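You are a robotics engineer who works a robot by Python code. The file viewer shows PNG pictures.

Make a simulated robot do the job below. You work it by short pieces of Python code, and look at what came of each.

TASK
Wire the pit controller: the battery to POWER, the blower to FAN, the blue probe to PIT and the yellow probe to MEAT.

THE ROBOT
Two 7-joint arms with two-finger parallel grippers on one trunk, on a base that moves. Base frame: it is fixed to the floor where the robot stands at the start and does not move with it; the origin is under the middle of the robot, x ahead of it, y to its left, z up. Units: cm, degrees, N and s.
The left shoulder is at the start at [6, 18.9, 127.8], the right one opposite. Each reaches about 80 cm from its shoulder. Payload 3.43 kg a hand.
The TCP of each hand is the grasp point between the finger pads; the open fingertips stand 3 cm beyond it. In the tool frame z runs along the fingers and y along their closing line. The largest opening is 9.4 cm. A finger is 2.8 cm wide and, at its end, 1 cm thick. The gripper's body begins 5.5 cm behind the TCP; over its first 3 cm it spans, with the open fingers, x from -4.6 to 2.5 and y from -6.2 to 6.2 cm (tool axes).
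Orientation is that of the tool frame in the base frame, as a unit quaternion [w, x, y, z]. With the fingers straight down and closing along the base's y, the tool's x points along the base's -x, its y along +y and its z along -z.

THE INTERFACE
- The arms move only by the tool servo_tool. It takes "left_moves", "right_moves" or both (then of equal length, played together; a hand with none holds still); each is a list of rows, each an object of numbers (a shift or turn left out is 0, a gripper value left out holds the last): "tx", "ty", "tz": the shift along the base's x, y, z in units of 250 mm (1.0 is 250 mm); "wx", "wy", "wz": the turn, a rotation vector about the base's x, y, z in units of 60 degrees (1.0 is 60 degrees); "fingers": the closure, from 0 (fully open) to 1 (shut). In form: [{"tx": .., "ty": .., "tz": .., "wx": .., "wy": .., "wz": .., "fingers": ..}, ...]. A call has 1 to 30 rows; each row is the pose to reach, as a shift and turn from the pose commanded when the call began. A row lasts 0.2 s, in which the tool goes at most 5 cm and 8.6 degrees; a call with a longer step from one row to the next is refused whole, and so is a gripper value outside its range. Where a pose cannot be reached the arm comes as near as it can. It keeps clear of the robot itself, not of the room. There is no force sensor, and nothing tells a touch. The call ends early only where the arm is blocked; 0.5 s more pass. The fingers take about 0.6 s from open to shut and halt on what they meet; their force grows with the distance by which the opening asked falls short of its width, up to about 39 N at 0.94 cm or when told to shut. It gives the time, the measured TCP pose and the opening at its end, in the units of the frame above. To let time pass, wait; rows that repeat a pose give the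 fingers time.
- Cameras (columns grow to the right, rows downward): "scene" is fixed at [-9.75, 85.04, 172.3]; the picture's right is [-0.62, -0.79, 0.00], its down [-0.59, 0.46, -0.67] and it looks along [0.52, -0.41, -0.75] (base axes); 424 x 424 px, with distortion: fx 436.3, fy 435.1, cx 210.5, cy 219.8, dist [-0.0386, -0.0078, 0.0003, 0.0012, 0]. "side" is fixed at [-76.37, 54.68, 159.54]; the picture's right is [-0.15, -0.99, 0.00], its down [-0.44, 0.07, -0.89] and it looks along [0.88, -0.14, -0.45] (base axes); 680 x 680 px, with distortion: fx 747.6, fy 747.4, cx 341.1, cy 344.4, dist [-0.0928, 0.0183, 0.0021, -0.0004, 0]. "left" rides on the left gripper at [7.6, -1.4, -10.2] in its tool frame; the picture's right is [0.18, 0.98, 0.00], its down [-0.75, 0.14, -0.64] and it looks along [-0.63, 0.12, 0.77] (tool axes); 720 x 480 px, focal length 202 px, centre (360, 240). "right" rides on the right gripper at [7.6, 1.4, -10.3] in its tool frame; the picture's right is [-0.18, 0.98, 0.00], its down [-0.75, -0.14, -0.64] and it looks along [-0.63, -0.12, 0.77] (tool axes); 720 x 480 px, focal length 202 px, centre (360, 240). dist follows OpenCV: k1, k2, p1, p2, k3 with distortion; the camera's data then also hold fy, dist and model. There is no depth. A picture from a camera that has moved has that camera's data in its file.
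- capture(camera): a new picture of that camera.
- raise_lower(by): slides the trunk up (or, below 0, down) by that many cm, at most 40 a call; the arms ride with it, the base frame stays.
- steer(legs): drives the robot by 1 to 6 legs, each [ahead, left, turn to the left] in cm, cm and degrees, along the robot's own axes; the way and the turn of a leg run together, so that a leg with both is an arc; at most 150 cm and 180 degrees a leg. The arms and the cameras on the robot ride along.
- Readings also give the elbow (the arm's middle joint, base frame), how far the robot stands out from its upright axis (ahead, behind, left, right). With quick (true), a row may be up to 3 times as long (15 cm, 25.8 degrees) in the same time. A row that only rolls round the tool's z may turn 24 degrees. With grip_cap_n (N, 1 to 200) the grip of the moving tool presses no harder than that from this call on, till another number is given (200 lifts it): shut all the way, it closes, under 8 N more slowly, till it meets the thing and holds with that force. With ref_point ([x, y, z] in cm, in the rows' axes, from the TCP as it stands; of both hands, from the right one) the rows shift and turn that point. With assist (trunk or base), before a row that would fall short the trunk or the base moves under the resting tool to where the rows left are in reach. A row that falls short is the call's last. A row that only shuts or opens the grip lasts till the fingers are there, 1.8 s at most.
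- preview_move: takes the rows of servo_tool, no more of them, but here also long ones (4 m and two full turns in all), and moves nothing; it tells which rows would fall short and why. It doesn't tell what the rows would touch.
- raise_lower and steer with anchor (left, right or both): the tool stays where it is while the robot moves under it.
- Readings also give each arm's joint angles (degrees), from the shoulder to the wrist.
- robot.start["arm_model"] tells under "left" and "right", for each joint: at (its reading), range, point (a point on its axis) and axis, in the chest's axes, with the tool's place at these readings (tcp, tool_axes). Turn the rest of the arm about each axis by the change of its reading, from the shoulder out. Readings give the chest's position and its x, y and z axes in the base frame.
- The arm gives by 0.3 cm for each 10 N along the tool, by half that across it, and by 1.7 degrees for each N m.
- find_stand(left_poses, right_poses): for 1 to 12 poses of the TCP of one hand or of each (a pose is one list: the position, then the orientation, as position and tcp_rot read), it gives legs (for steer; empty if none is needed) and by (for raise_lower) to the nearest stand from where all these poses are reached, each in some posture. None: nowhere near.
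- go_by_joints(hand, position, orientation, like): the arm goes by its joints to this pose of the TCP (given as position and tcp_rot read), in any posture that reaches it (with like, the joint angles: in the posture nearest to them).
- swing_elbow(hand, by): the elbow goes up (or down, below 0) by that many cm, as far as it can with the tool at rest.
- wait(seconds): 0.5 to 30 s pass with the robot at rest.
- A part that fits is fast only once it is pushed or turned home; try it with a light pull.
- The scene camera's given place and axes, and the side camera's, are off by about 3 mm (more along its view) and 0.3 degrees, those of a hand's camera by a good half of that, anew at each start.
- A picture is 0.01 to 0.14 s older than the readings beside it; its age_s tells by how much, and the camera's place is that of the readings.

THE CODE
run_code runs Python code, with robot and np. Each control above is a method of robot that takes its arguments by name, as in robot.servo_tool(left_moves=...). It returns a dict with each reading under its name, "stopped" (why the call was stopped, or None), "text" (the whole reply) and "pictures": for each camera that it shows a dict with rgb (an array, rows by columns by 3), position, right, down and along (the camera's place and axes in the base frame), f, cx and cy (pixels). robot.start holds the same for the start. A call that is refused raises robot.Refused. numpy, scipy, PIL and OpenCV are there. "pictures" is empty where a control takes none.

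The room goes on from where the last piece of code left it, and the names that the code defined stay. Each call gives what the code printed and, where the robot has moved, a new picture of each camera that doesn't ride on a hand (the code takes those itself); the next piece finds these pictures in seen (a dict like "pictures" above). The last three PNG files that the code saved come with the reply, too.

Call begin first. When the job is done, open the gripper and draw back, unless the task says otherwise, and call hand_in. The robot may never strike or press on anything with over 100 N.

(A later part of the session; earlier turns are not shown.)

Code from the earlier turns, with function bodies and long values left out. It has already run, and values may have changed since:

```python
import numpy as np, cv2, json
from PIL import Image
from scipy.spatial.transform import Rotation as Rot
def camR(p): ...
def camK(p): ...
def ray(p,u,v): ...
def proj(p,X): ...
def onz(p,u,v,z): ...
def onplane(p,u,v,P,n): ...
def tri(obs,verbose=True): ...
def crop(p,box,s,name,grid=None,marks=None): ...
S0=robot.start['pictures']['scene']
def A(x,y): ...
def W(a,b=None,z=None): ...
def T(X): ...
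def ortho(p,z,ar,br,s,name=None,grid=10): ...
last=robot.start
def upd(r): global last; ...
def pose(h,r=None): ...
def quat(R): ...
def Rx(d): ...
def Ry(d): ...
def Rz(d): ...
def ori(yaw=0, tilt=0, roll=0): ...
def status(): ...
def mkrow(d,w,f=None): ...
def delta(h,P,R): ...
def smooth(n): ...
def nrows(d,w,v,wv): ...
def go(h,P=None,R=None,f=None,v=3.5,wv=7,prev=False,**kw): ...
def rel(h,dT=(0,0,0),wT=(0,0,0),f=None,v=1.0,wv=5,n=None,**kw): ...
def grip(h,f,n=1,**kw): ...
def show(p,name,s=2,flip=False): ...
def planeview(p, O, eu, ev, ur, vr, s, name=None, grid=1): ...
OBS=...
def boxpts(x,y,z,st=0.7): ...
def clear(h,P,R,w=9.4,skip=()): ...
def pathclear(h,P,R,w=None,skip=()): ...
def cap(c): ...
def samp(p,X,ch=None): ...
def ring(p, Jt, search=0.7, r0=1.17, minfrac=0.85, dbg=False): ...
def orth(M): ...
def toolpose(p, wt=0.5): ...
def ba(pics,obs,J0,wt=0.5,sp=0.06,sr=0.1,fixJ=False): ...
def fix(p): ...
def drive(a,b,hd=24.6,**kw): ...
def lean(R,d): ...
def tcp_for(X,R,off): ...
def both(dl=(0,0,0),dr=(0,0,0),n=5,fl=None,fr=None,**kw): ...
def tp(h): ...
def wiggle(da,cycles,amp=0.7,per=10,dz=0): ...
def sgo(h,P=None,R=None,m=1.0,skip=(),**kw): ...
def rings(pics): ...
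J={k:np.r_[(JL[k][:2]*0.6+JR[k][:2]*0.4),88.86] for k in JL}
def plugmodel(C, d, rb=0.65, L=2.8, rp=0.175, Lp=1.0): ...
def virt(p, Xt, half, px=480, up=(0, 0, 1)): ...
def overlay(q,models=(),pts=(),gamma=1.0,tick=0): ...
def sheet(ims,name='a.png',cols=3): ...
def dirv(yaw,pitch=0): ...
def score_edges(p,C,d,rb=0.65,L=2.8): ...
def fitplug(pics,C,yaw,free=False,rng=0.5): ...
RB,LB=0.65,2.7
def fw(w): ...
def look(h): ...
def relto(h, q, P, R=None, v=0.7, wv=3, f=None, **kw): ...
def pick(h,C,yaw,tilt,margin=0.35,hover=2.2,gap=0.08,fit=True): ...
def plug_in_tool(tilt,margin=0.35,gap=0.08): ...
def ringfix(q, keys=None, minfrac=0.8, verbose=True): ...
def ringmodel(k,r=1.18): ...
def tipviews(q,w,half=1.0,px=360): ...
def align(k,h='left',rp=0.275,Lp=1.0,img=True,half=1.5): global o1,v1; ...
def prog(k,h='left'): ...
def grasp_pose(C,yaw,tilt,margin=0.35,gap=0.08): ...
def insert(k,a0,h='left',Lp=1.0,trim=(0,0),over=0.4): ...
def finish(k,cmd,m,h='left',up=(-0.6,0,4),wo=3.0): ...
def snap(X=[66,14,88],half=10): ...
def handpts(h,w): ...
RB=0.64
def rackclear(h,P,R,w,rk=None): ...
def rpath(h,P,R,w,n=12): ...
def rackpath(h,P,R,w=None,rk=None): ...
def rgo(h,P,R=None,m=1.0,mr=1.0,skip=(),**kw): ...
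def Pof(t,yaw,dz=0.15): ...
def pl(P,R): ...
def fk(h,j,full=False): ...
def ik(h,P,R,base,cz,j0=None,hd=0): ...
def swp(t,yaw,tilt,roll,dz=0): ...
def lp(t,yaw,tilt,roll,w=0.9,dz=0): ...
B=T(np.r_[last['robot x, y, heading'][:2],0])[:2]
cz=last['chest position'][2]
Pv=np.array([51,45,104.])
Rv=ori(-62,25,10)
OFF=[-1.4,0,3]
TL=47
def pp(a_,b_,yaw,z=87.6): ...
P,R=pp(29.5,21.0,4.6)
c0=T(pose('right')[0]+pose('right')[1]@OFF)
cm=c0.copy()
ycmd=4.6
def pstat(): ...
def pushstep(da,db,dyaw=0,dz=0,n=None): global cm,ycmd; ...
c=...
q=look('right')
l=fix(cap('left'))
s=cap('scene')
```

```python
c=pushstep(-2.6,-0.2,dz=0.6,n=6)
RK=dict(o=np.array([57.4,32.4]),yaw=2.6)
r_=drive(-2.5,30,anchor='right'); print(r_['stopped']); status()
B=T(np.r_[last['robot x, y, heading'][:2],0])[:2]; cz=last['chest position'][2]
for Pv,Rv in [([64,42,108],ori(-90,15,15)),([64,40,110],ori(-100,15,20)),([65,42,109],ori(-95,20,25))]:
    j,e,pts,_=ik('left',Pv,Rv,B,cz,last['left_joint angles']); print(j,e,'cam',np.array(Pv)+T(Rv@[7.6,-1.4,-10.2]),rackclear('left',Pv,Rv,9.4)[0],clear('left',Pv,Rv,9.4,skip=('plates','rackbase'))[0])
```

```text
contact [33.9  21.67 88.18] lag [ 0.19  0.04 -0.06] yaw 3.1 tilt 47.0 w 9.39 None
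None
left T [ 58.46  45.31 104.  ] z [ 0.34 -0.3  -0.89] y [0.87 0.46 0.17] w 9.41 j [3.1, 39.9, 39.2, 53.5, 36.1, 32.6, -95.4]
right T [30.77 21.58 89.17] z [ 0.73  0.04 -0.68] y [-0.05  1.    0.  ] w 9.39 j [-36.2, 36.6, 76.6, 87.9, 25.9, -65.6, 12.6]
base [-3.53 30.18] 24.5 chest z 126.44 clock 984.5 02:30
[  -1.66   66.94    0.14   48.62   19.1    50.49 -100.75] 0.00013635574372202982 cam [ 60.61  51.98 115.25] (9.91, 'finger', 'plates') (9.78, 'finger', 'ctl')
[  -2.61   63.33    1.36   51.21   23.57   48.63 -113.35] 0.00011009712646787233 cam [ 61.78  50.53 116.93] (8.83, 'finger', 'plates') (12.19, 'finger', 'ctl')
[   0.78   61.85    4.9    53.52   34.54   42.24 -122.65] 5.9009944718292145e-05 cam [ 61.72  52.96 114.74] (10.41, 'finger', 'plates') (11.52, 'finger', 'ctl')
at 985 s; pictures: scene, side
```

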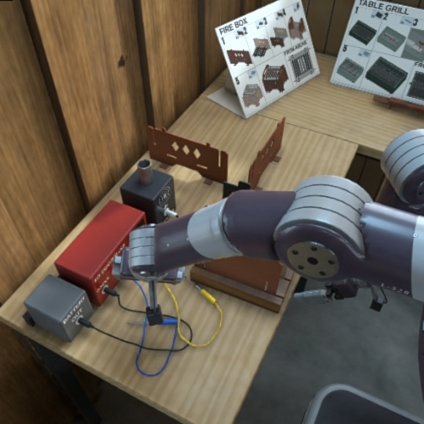

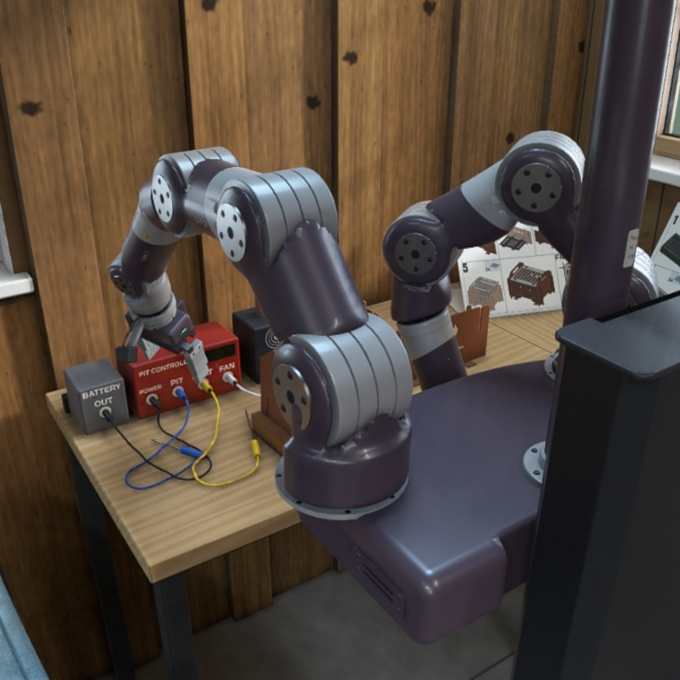

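```python
best=None
for yw in (-100,-115,-130):
  for tl in (5,15,25):
    for rl in (20,30,40):
      for a_ in (66,68,70):
        Pv=np.array([a_,41,107.]); Rv=ori(yw,tl,rl)
        j,e,pts,_=ik('left',Pv,Rv,B,cz,last['left_joint angles']); cam=Pv+T(Rv@[7.6,-1.4,-10.2])
        if e<0.01 and j[5]<50 and j[2]>-5 and abs(j[6])<160:
            u=Rv.T@W(np.array([66,18,86])-cam); ang=np.degrees(np.arctan2(-u[0],u[2])); side=np.degrees(np.arctan2(u[1],np.hypot(u[0],u[2])))
            if ang<42 and (best is None or cam[0]>best[0]): best=(cam[0],Pv,Rv,(yw,tl,rl),j,cam,ang,side)
print(best[1],best[3:]); Pv,Rv=best[1:3]
rgo('left',Pv,Rv,v=2.5)
l=look('left'); status()
sheet([ortho(l,85.5,(50,76),(2,44),20,grid=2),cv2.resize(l['rgb'],(780,520))])
```

```text
[ 70.  41. 107.] ((-130, 5, 40), array([   1.81,   82.48,   -3.49,   30.15,   40.19,   49.78, -154.5 ]), array([ 69.94,  52.09, 113.38]), np.float64(35.86194510122085), np.float64(-4.075940147772871))
left T [ 70.04  40.95 106.95] z [ 0.43 -0.48 -0.77] y [ 0.59 -0.49  0.64] w 9.41 j [1.9, 77.2, 12.6, 15.3, 37.9, 52.9, -151.0]
right T [30.79 21.59 89.16] z [ 0.73  0.04 -0.68] y [-0.05  1.    0.  ] w 9.39 j [-36.1, 36.6, 76.6, 87.9, 25.8, -65.5, 12.5]
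base [-3.55 30.18] 24.5 chest z 126.44 clock 988.5 02:30
at 989 s; pictures: scene, side, a.png
```

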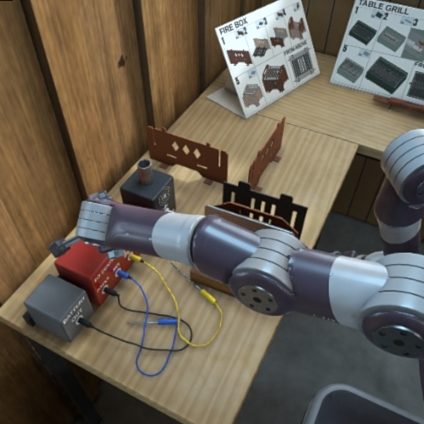

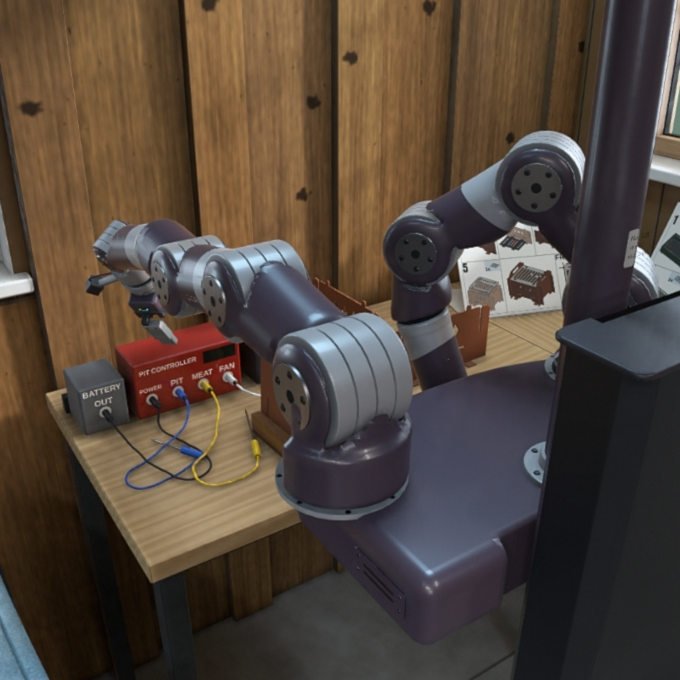

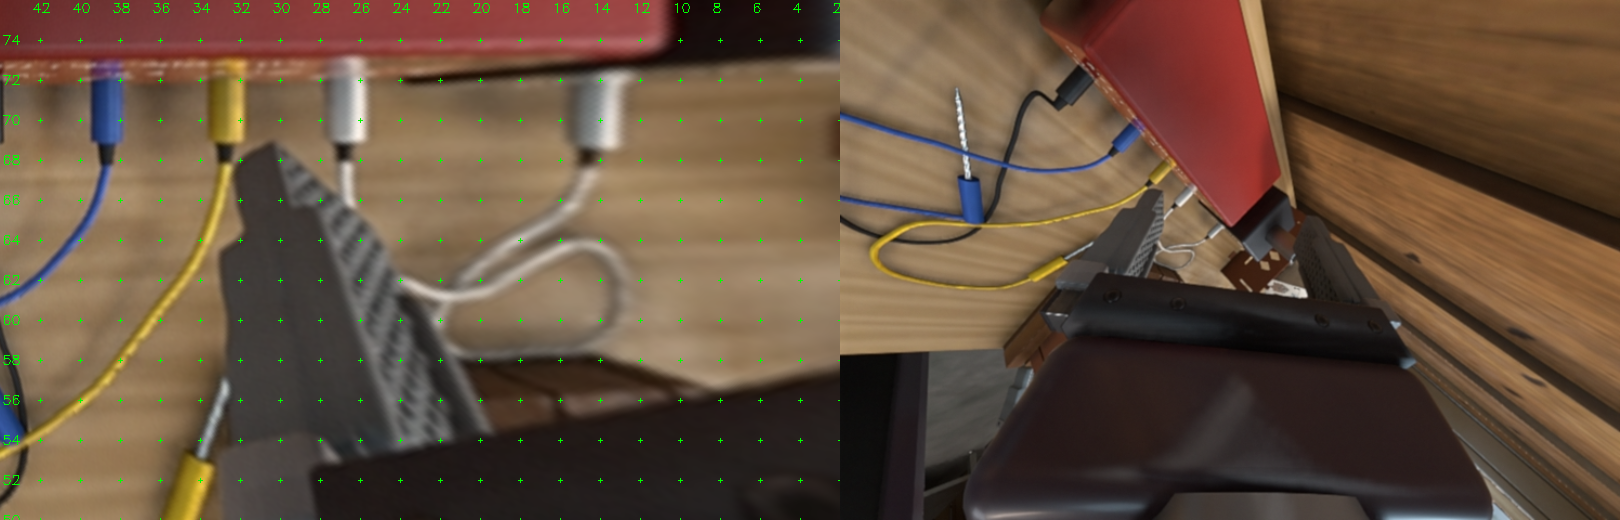

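```python
Rv2=Rv@Rot.from_rotvec([0,np.radians(-14),0]).as_matrix(); cam=Pv+T(Rv@[7.6,-1.4,-10.2]); Pv2=cam-T(Rv2@[7.6,-1.4,-10.2])+[-2,-2,0]
u=Rv2.T@W(np.array([66,18,86])-cam); print(np.degrees(np.arctan2(-u[0],u[2])),Pv2, go('left',Pv2,Rv2,prev=True))
try: rgo('left',Pv2,Rv2,v=2)
except Exception as e: print(e)
p,R=pose('right'); cm=T(p+R@OFF); print(cm)
c=pushstep(35.2-cm[0],21.75-cm[1],dz=87.55-cm[2],n=5)
c=pushstep(1.0,0.1,n=4)
for i in range(3):
    c=pushstep(1.0,0.12,-0.5,n=4)
    if (cm-c)[0]>1.6 or last['stopped']: break
l=look('left'); sheet([ortho(l,85.5,(50,76),(2,44),20,grid=2),cv2.resize(l['rgb'],(780,520))])
```

```text
21.861945101220847 [ 65.54  38.39 108.78] left hand would fall short: row 3 (row 3: joint 6 at its end (1 is at the shoulder); short by 1.2 cm and 4.0 degrees; another posture of the arm reaches the last pose; with assist the robot looks for a place from which the rows are in reach)
left hand would fall short: row 3 (row 3: joint 6 at its end (1 is at the shoulder); short by 1.2 cm and 4.0 degrees; another posture of the arm reaches the last pose; with assist the robot looks for a place from which the rows are in reach)
[33.94 21.76 88.14]
contact [35.25 21.67 87.62] lag [-0.05  0.08 -0.07] yaw 3.1 tilt 47.0 w 9.39 None
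contact [35.76 21.73 87.68] lag [ 0.44  0.12 -0.13] yaw 3.2 tilt 46.8 w 9.39 None
contact [36.37 21.65 87.62] lag [ 0.83  0.32 -0.07] yaw 2.9 tilt 46.5 w 9.39 None
contact [37.53 21.85 87.6 ] lag [ 0.67  0.24 -0.05] yaw 2.4 tilt 46.6 w 9.38 None
contact [38.54 22.14 87.68] lag [ 0.66  0.07 -0.13] yaw 2.1 tilt 46.4 w 9.39 None
at 995 s; pictures: scene, side, a.png
```

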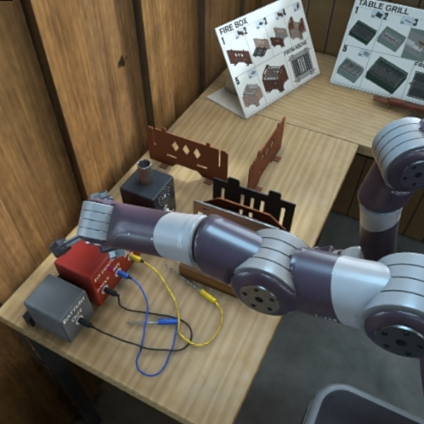

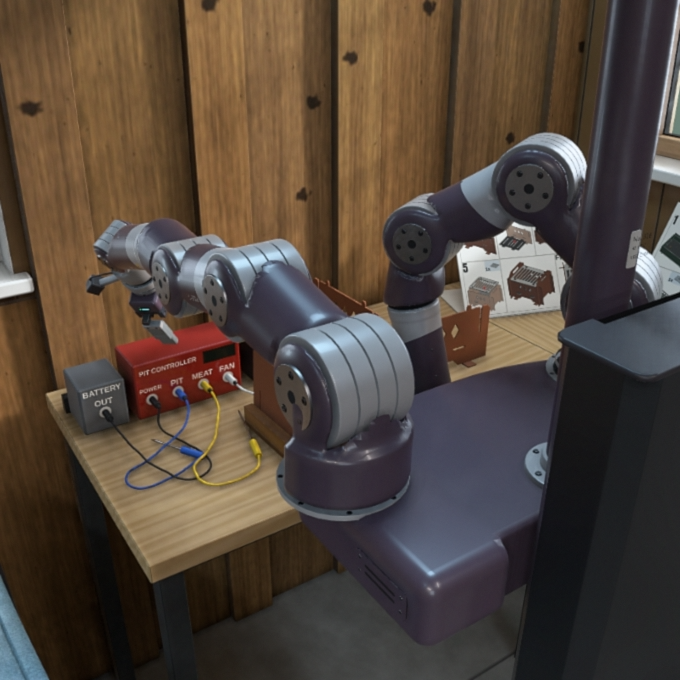

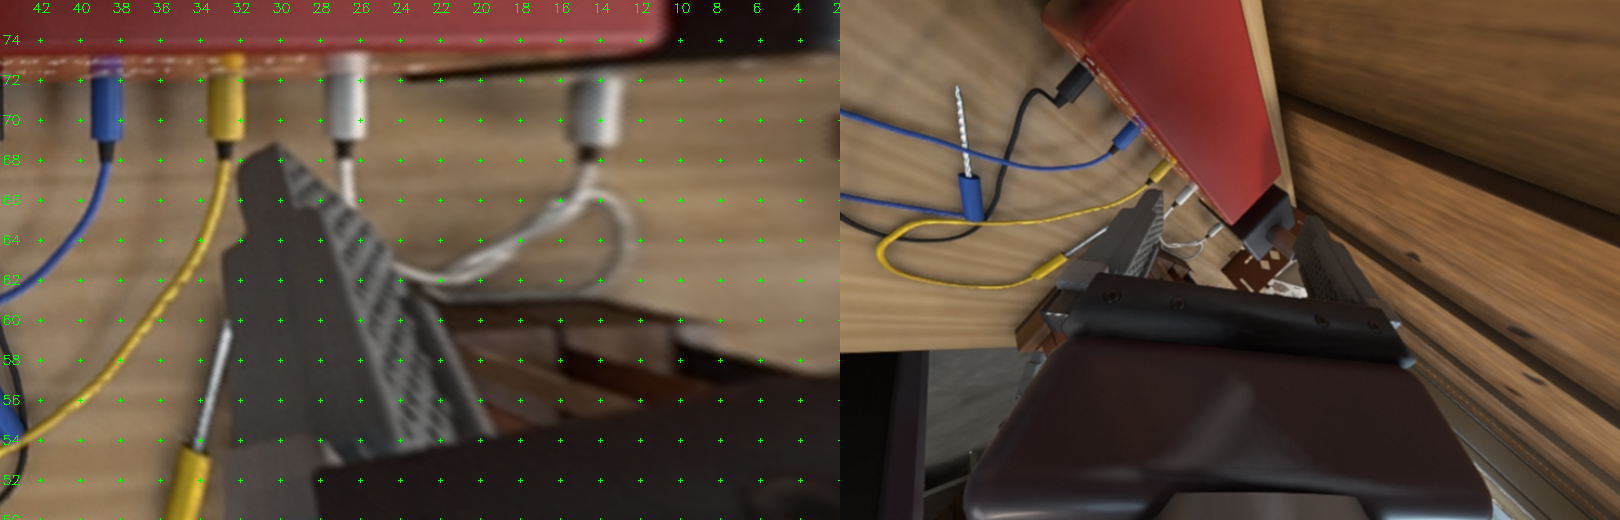

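```python
grip('left',1,n=1)
l0=look('left')
for i in range(2):
    c=pushstep(1.0,0.12,-0.5,n=4)
    if (cm-c)[0]>1.6 or last['stopped']: break
l=look('left'); sheet([ortho(l0,85.5,(50,76),(6,42),19,grid=2),ortho(l,85.5,(50,76),(6,42),19,grid=2)])
```

```text
contact [39.26 22.08 87.65] lag [ 0.94  0.25 -0.1 ] yaw 1.8 tilt 46.6 w 9.39 None
contact [40.7  22.35 87.65] lag [ 0.5  0.1 -0.1] yaw 1.2 tilt 47.0 w 9.38 None
at 1000 s; pictures: scene, side, a.png
```

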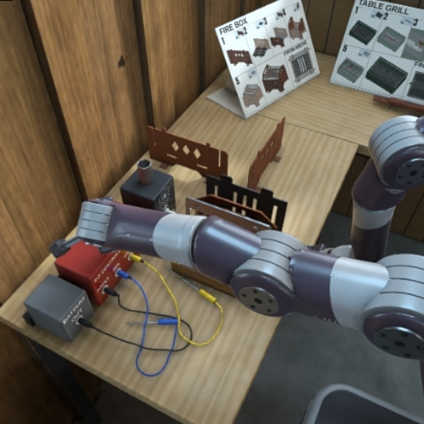

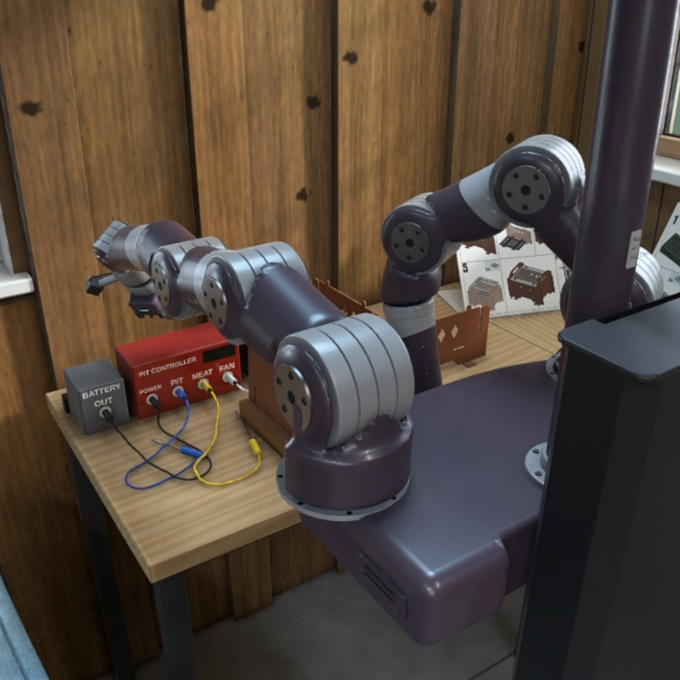

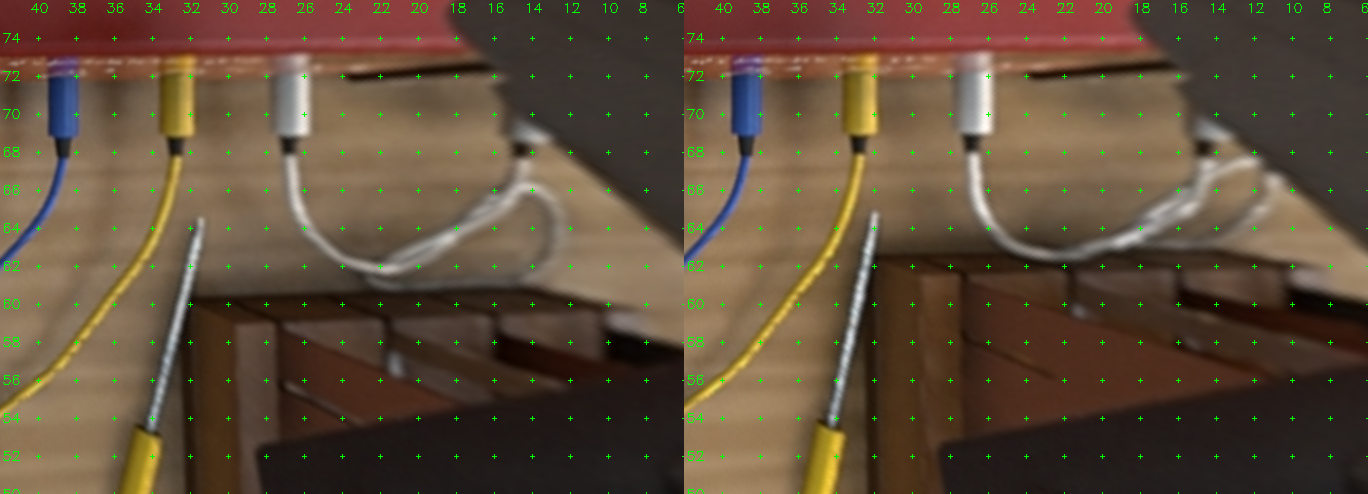

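```python
ims=[]
for i in range(2):
    c=pushstep(1.0,0.1,-0.45,n=5)
    l=look('left'); ims.append(ortho(l,87,(56,76),(6,42),19,grid=2))
    if (cm-c)[0]>1.5 or last['stopped']: break
sheet(ims)
```

```text
contact [41.73 22.43 87.53] lag [0.47 0.12 0.02] yaw 0.6 tilt 46.6 w 9.36 None
contact [42.69 22.52 87.64] lag [ 0.51  0.13 -0.09] yaw 0.2 tilt 46.5 w 9.39 None
at 1004 s; pictures: scene, side, a.png
```

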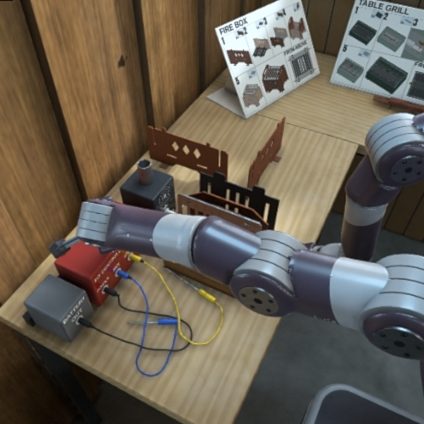

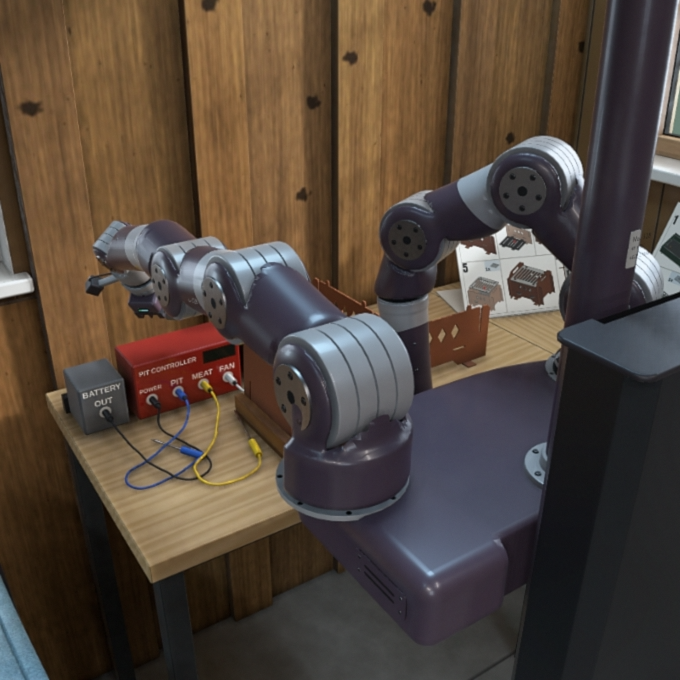

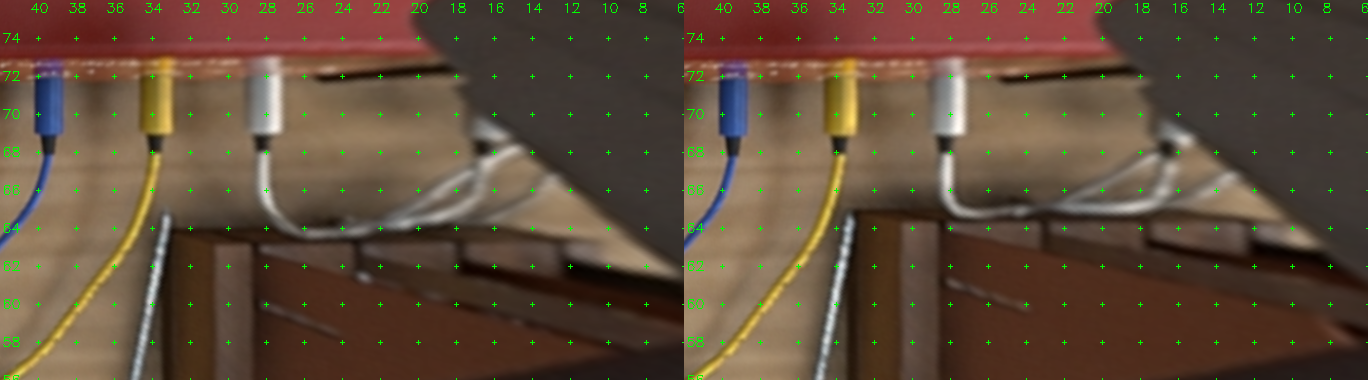

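```python
c=pushstep(-2.5,0,dz=0.4,n=6)
RK=dict(o=np.array([64.7,32.0]),yaw=0.2)
rgo('left',np.array([56,50,110.]),ori(-60,15,10),v=3)
rgo('left',np.array([34,52,112.]),ori(-20,10,0),v=3)
s=cap('scene'); status()
sheet([ortho(s,85.0,(36,76),(16,44),17,grid=2),ortho(S0,85.0,(36,76),(16,44),17,grid=2)])
```

```text
contact [40.7  22.46 88.17] lag [ 0.    0.19 -0.22] yaw -0.2 tilt 47.0 w 9.39 None
left T [ 33.64  51.8  111.95] z [ 0.17 -0.06 -0.98] y [0.35 0.94 0.01] w 0.02 j [8.6, -13.1, 52.3, 104.8, 10.4, 27.1, -37.6]
right T [37.54 22.46 89.19] z [ 0.73  0.   -0.68] y [0.   1.   0.01] w 9.39 j [-29.8, 39.9, 68.6, 81.3, 25.8, -55.8, 6.3]
base [-3.55 30.18] 24.5 chest z 126.39 clock 1011.7 02:32
at 1012 s; pictures: scene, side, a.png
```

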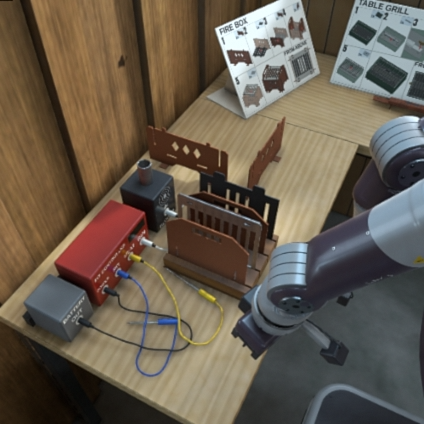

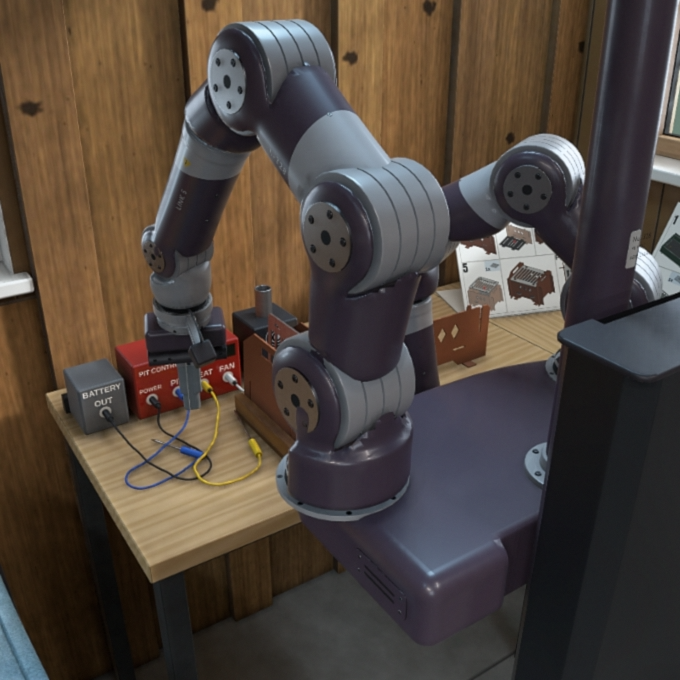

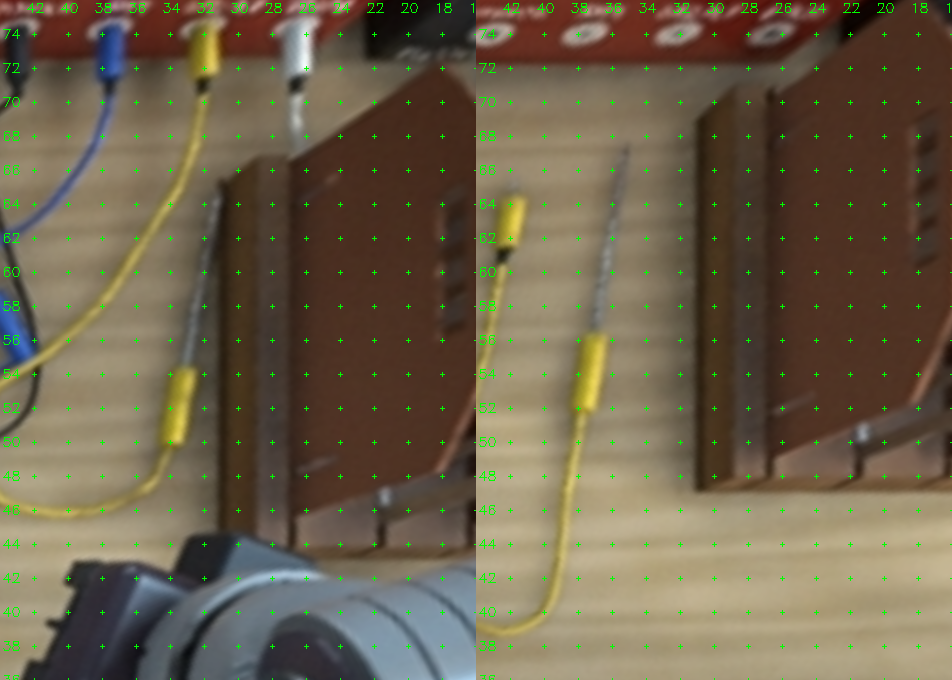

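```python
rgo('left',np.array([30,58,116.]),ori(-10,10,0),v=3)
s=cap('scene')
ea_=W([1,0,0]); ez=np.array([0,0,-1.])
ims=[]
for b_ in (30,25,20,15):
    a1=planeview(s,W([0,b_,0]),ea_,ez,(40,74),(-108,-92),20,grid=2); a0=planeview(S0,W([0,b_,0]),ea_,ez,(40,74),(-108,-92),20,grid=2); ims+=[a1,a0]
sheet(ims,'a.png',cols=2)
u=lambda im: cv2.resize(im,None,fx=1.6,fy=1.6,interpolation=cv2.INTER_CUBIC)
df=np.clip(np.abs(s['rgb'].astype(int)-S0['rgb'].astype(int))*3,0,255).astype('u1')
sheet([u(S0['rgb']),u(s['rgb']),u(df)],'b.png')
```

```text
at 1013 s; pictures: scene, side, a.png
```

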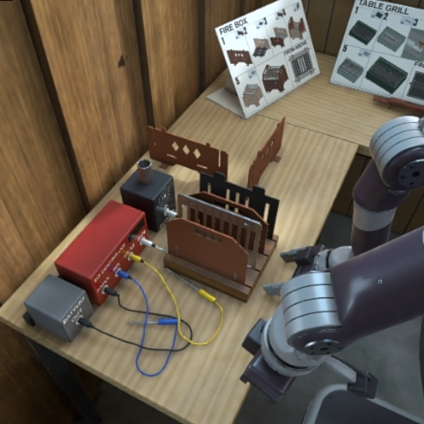

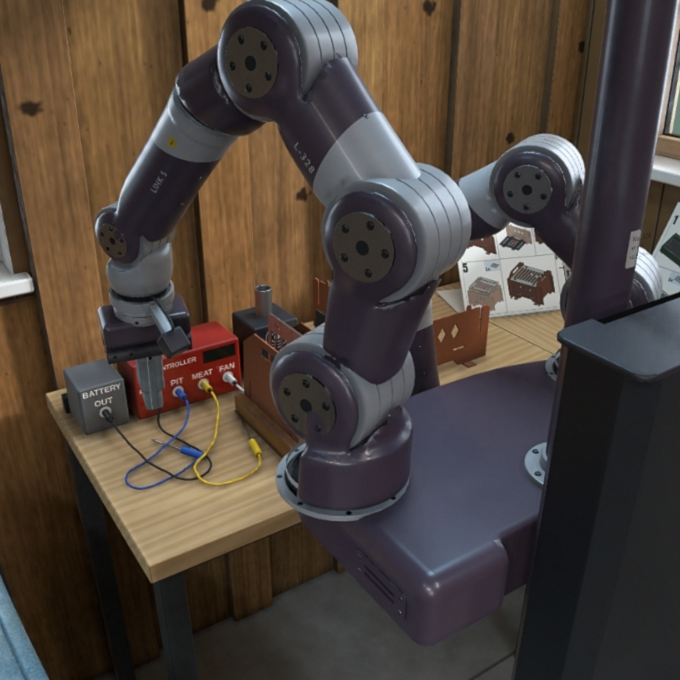

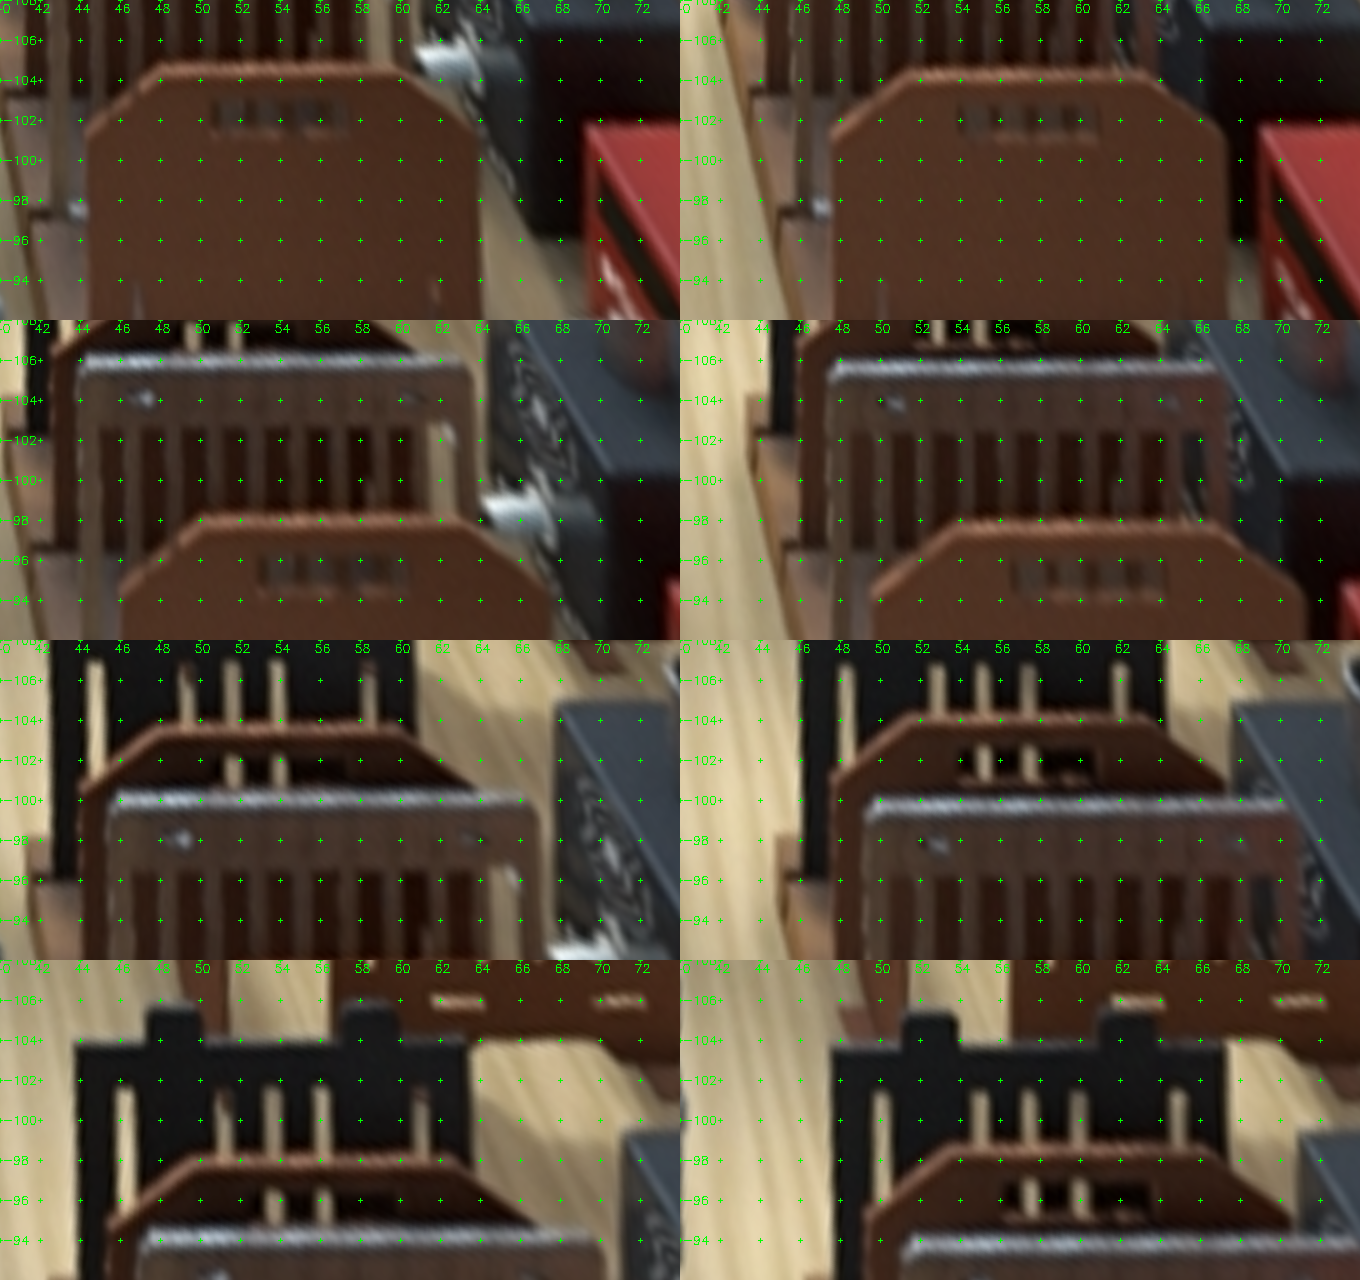

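```python
RK=dict(o=np.array([64.95,31.85]),yaw=0.1)
OBS['rackbase']=[42.8,65.1,13.0,32.0,84,88.8]; OBS['plates']=[43.5,64.3,14.5,30.4,84,106]
sgo('right',np.array([36,20,97.]),ori(0,35),m=0.3,v=2)
sgo('right',np.array([35,12,113.]),ori(0,15),v=2.5); status()
sgo('left',np.array([42,52,112.]),ori(-10,10),v=3)
r_=drive(9,26); print(r_['stopped']); status()
```

```text
Traceback (most recent call last):
  File "code156", line 4, in <module>
    sgo('right',np.array([35,12,113.]),ori(0,15),v=2.5); status()
    ~~~^^^^^^^^^^^^^^^^^^^^^^^^^^^^^^^^^^^^^^^^^^^^^^^^
  File "code36", line 6, in sgo
    if 'every row is in reach' not in t: raise RuntimeError(t)
                                         ^^^^^^^^^^^^^^^^^^^^^
RuntimeError: right hand would fall short: row 6, 7 (row 6: joint 4 at its end (1 is at the shoulder); short by 0.8 cm and 1.0 degrees; another posture of the arm reaches the last pose; with assist the robot looks for a place from which the rows are in reach)
at 1015 s; pictures: scene, side
```

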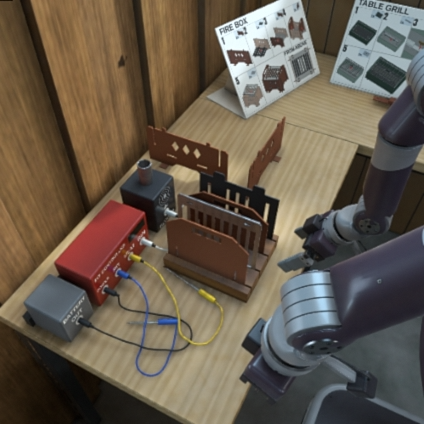

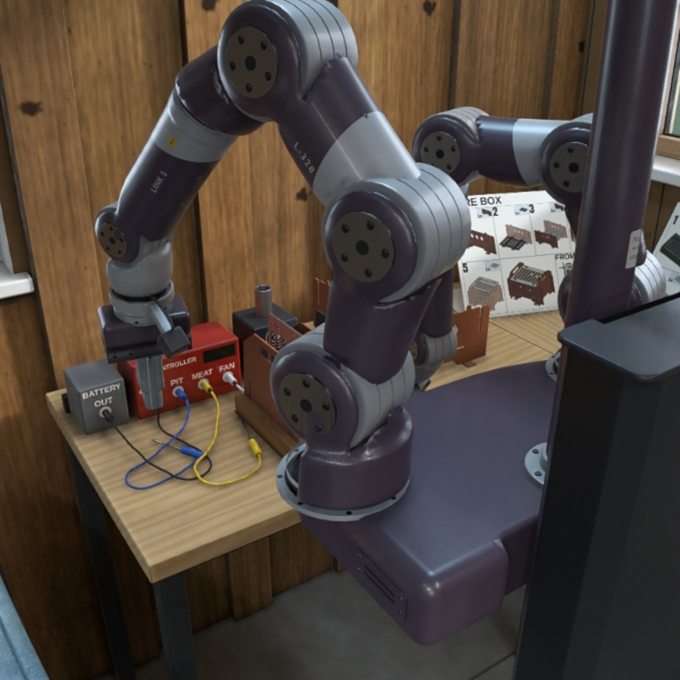

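```python
status()
for P,R in [([37,12,109.],ori(0,25)),([38,8,108.],ori(0,25)),([36,18,110.],ori(0,30)),([38,4,104.],ori(0,25))]:
    print(P,pathclear('right',np.array(P),R),go('right',np.array(P),R,prev=True))
```

```text
left T [ 30.35  58.13 115.9 ] z [ 0.16 -0.03 -0.99] y [ 0.18  0.98 -0.  ] w 0.02 j [22.1, -18.9, 46.7, 109.9, 9.2, 34.4, -39.4]
right T [36.16 20.21 96.7 ] z [ 0.57 -0.   -0.82] y [-0.  1. -0.] w 9.39 j [-22.7, 18.3, 61.9, 101.9, 21.7, -36.9, 1.1]
base [-3.55 30.18] 24.5 chest z 126.39 clock 1015.1 02:33
[37, 12, 109.0] (4.02, 'finger', 'plates') every row is in reach
[38, 8, 108.0] (3.07, 'finger', 'plates') every row is in reach
[36, 18, 110.0] (4.48, 'finger', 'plates') every row is in reach
[38, 4, 104.0] (3.46, 'finger', 'plates') every row is in reach
at 1015 s; pictures: scene, side
```

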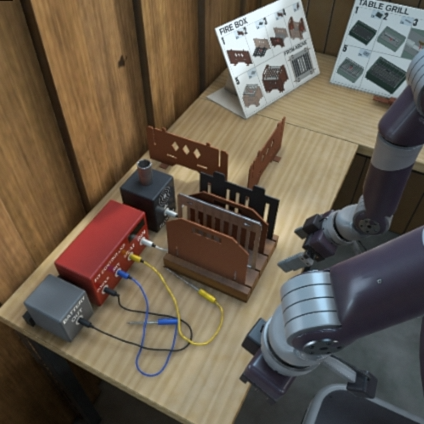

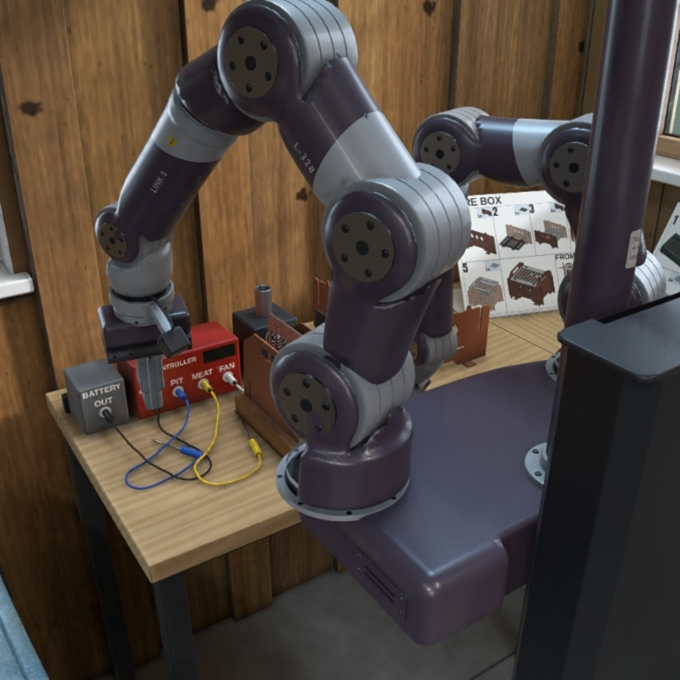

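```python
sgo('right',np.array([37,12,109.]),ori(0,25),v=2.5)
sgo('right',np.array([46,8,115.]),ori(0,22),m=2,v=2.5)
sgo('left',np.array([42,52,112.]),ori(-10,10),v=3)
print(clear('right',tp('right')+[6,-2,0],pose('right')[1]),clear('right',tp('right')+[13,-4,0],pose('right')[1]))
r_=drive(10,26); print(r_['stopped']); status()
B=T(np.r_[last['robot x, y, heading'][:2],0])[:2]; cz=last['chest position'][2]
```

```text
[(6.23, 'finger', 'plates'), (13.19, 'body', 'plates'), (13.5, 'finger', 'stand2')] [(7.37, 'finger', 'plates'), (13.02, 'finger', 'stand1'), (13.08, 'finger', 'stand2')]
None
left T [ 56.04  47.99 111.9 ] z [ 0.17 -0.03 -0.98] y [ 0.17  0.99 -0.  ] w 0.02 j [6.3, 4.8, 44.3, 89.0, 5.3, 32.4, -20.1]
right T [ 59.73   3.75 114.63] z [ 0.37 -0.   -0.93] y [0. 1. 0.] w 9.39 j [5.0, 13.4, 23.5, 103.5, 6.4, 17.7, -10.6]
base [10.09 25.96] 24.4 chest z 126.31 clock 1023.2 02:34
at 1023 s; pictures: scene, side
```

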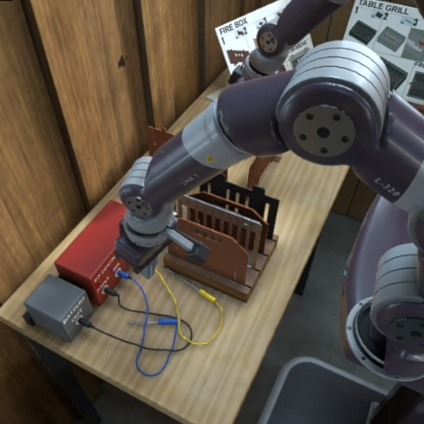

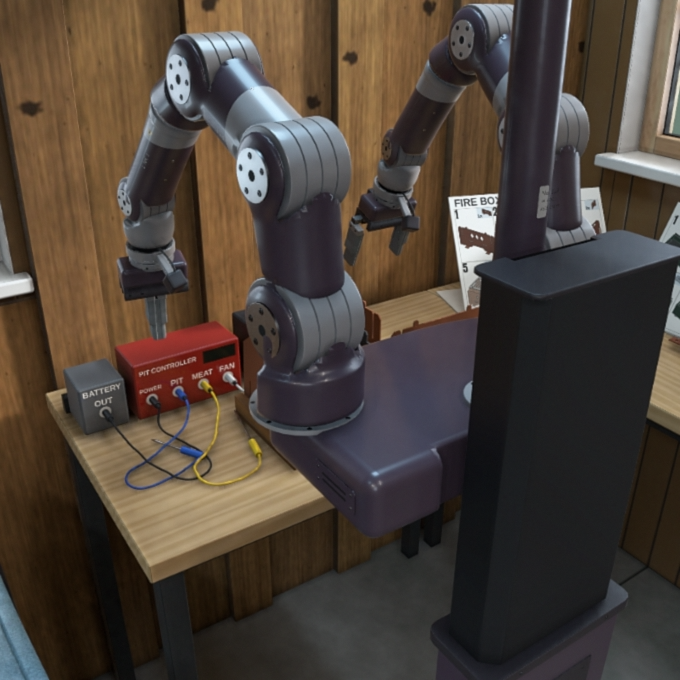

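```python
sgo('left',np.array([67.5,46,104.]),ori(-90,20,5),m=2,v=2.5,wv=7)
l1=look('left')
sgo('left',np.array([67.5,38.5,102.5]),ori(-90,22,5),m=2,v=2)
l2=look('left')
grip('right',1,n=1)
sgo('right',np.array([66,9,112.]),ori(88,20),m=2,v=2.5)
sgo('right',np.array([67.5,11,105.5]),ori(88,28),m=2,v=2)
r1=look('right'); status()
def pv(p,k_,half=3.2,px=340): 
    M=plugmodel(J[k_],[1,0,0],RB,LB,0.275,1.0)[:1]
    return overlay(virt(p,J[k_]-[1.8,0,0],half,px),gamma=0.8)
sheet([pv(l1,'OUT'),pv(l1,'POWER'),pv(l2,'PIT'),pv(l2,'MEAT'),pv(l2,'FAN'),pv(r1,'FAN'),pv(r1,'IN'),pv(r1,'IN',10)],'a.png',cols=4)
sheet([ortho(l1,88.86,(64,76),(32,58),26,grid=2),ortho(l2,88.86,(64,76),(20,46),26,grid=2),ortho(r1,88.86,(64,76),(8,34),26,grid=2),ortho(r1,85.3,(62,74),(4,30),26,grid=2)],'b.png',cols=2)
```

```text
left T [ 67.67  38.26 102.44] z [ 0.08 -0.37 -0.92] y [ 1.   -0.    0.09] w 0.02 j [1.5, 42.5, 39.2, 49.7, 30.3, 48.0, -113.1]
right T [ 67.42  10.99 105.48] z [ 0.02  0.47 -0.88] y [-1.    0.03 -0.  ] w 0.0 j [6.3, 53.5, 12.0, 66.6, 34.8, 55.4, -116.6]
base [10.08 25.96] 24.4 chest z 126.42 clock 1036.0 02:34
at 1036 s; pictures: scene, side, a.png, b.png
```

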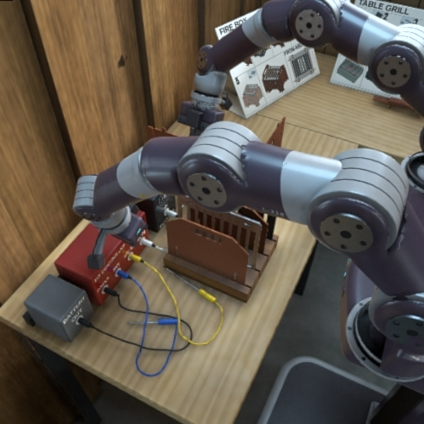

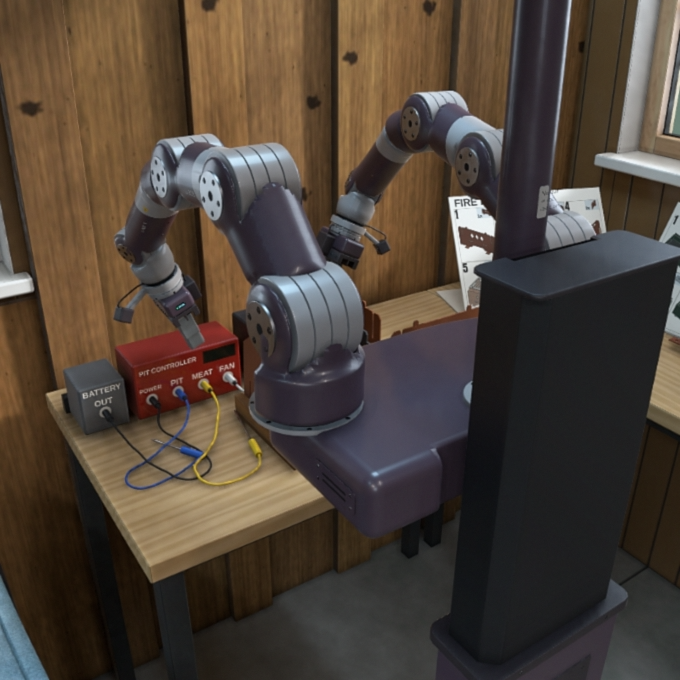

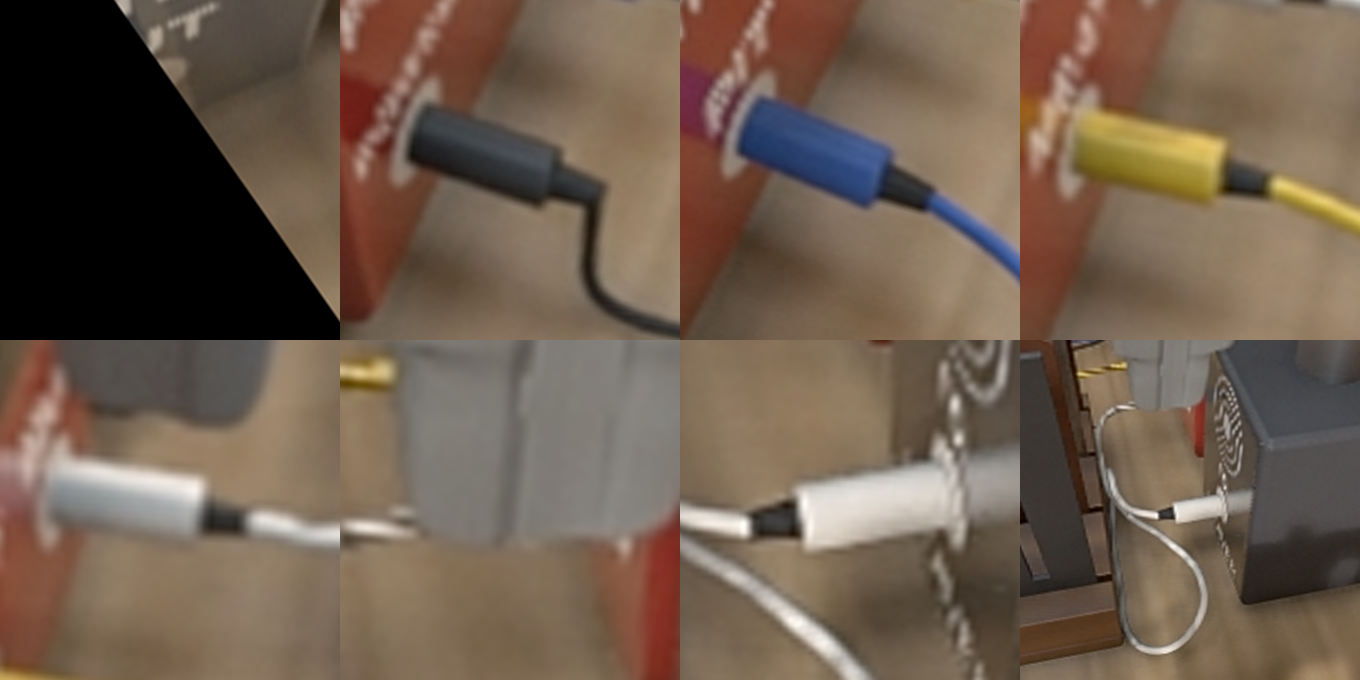

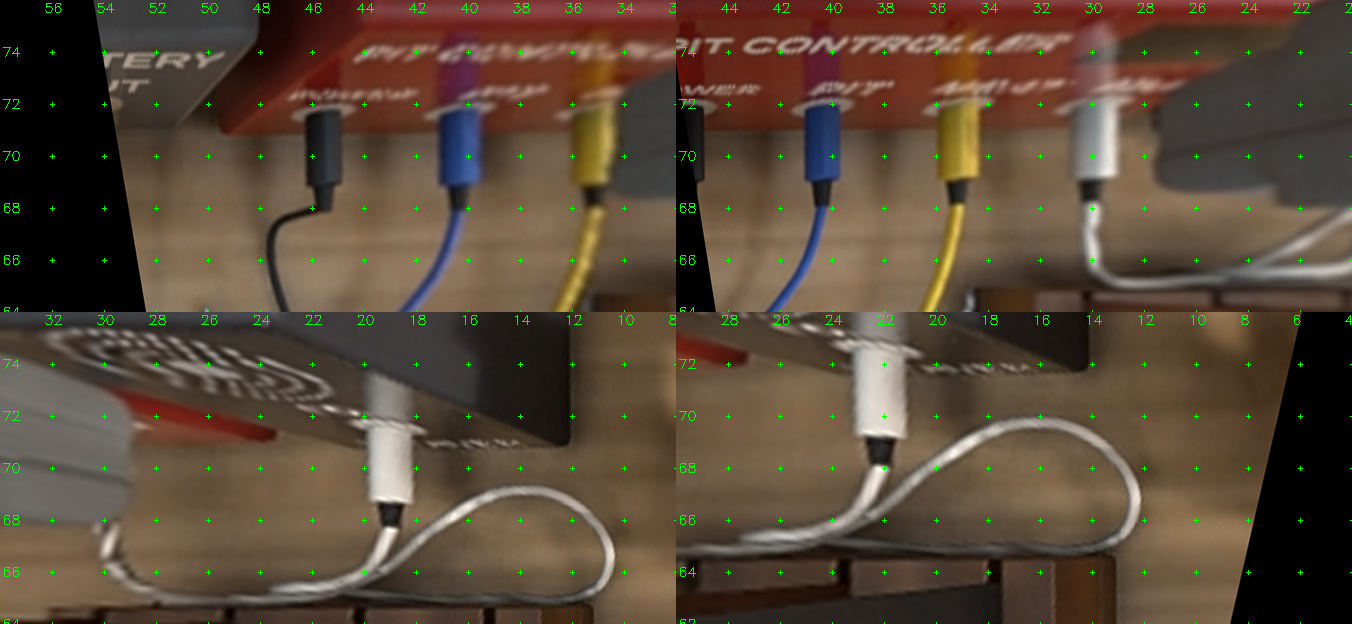

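```python
sgo('right',np.array([62,6,114.]),ori(60,20),m=2,v=2.5)
sgo('left',np.array([67.5,54,102.5]),ori(-90,20,5),m=2,v=2.5)
l3=look('left')
sgo('left',np.array([62,50,103.]),ori(-10,0,0),m=2,v=2.5)
l4=look('left'); s=cap('scene')
sheet([pv(l3,'OUT',3.2,450),pv(l3,'POWER',3.2,450),overlay(virt(l4,[55,45,85.5],5,450),gamma=0.8)],'a.png')
sheet([ortho(l4,85.6,(44,72),(30,62),21,grid=2),ortho(S0,85.6,(44,72),(30,62),21,grid=2)],'b.png')
```

```text
at 1045 s; pictures: scene, side, a.png, b.png
```

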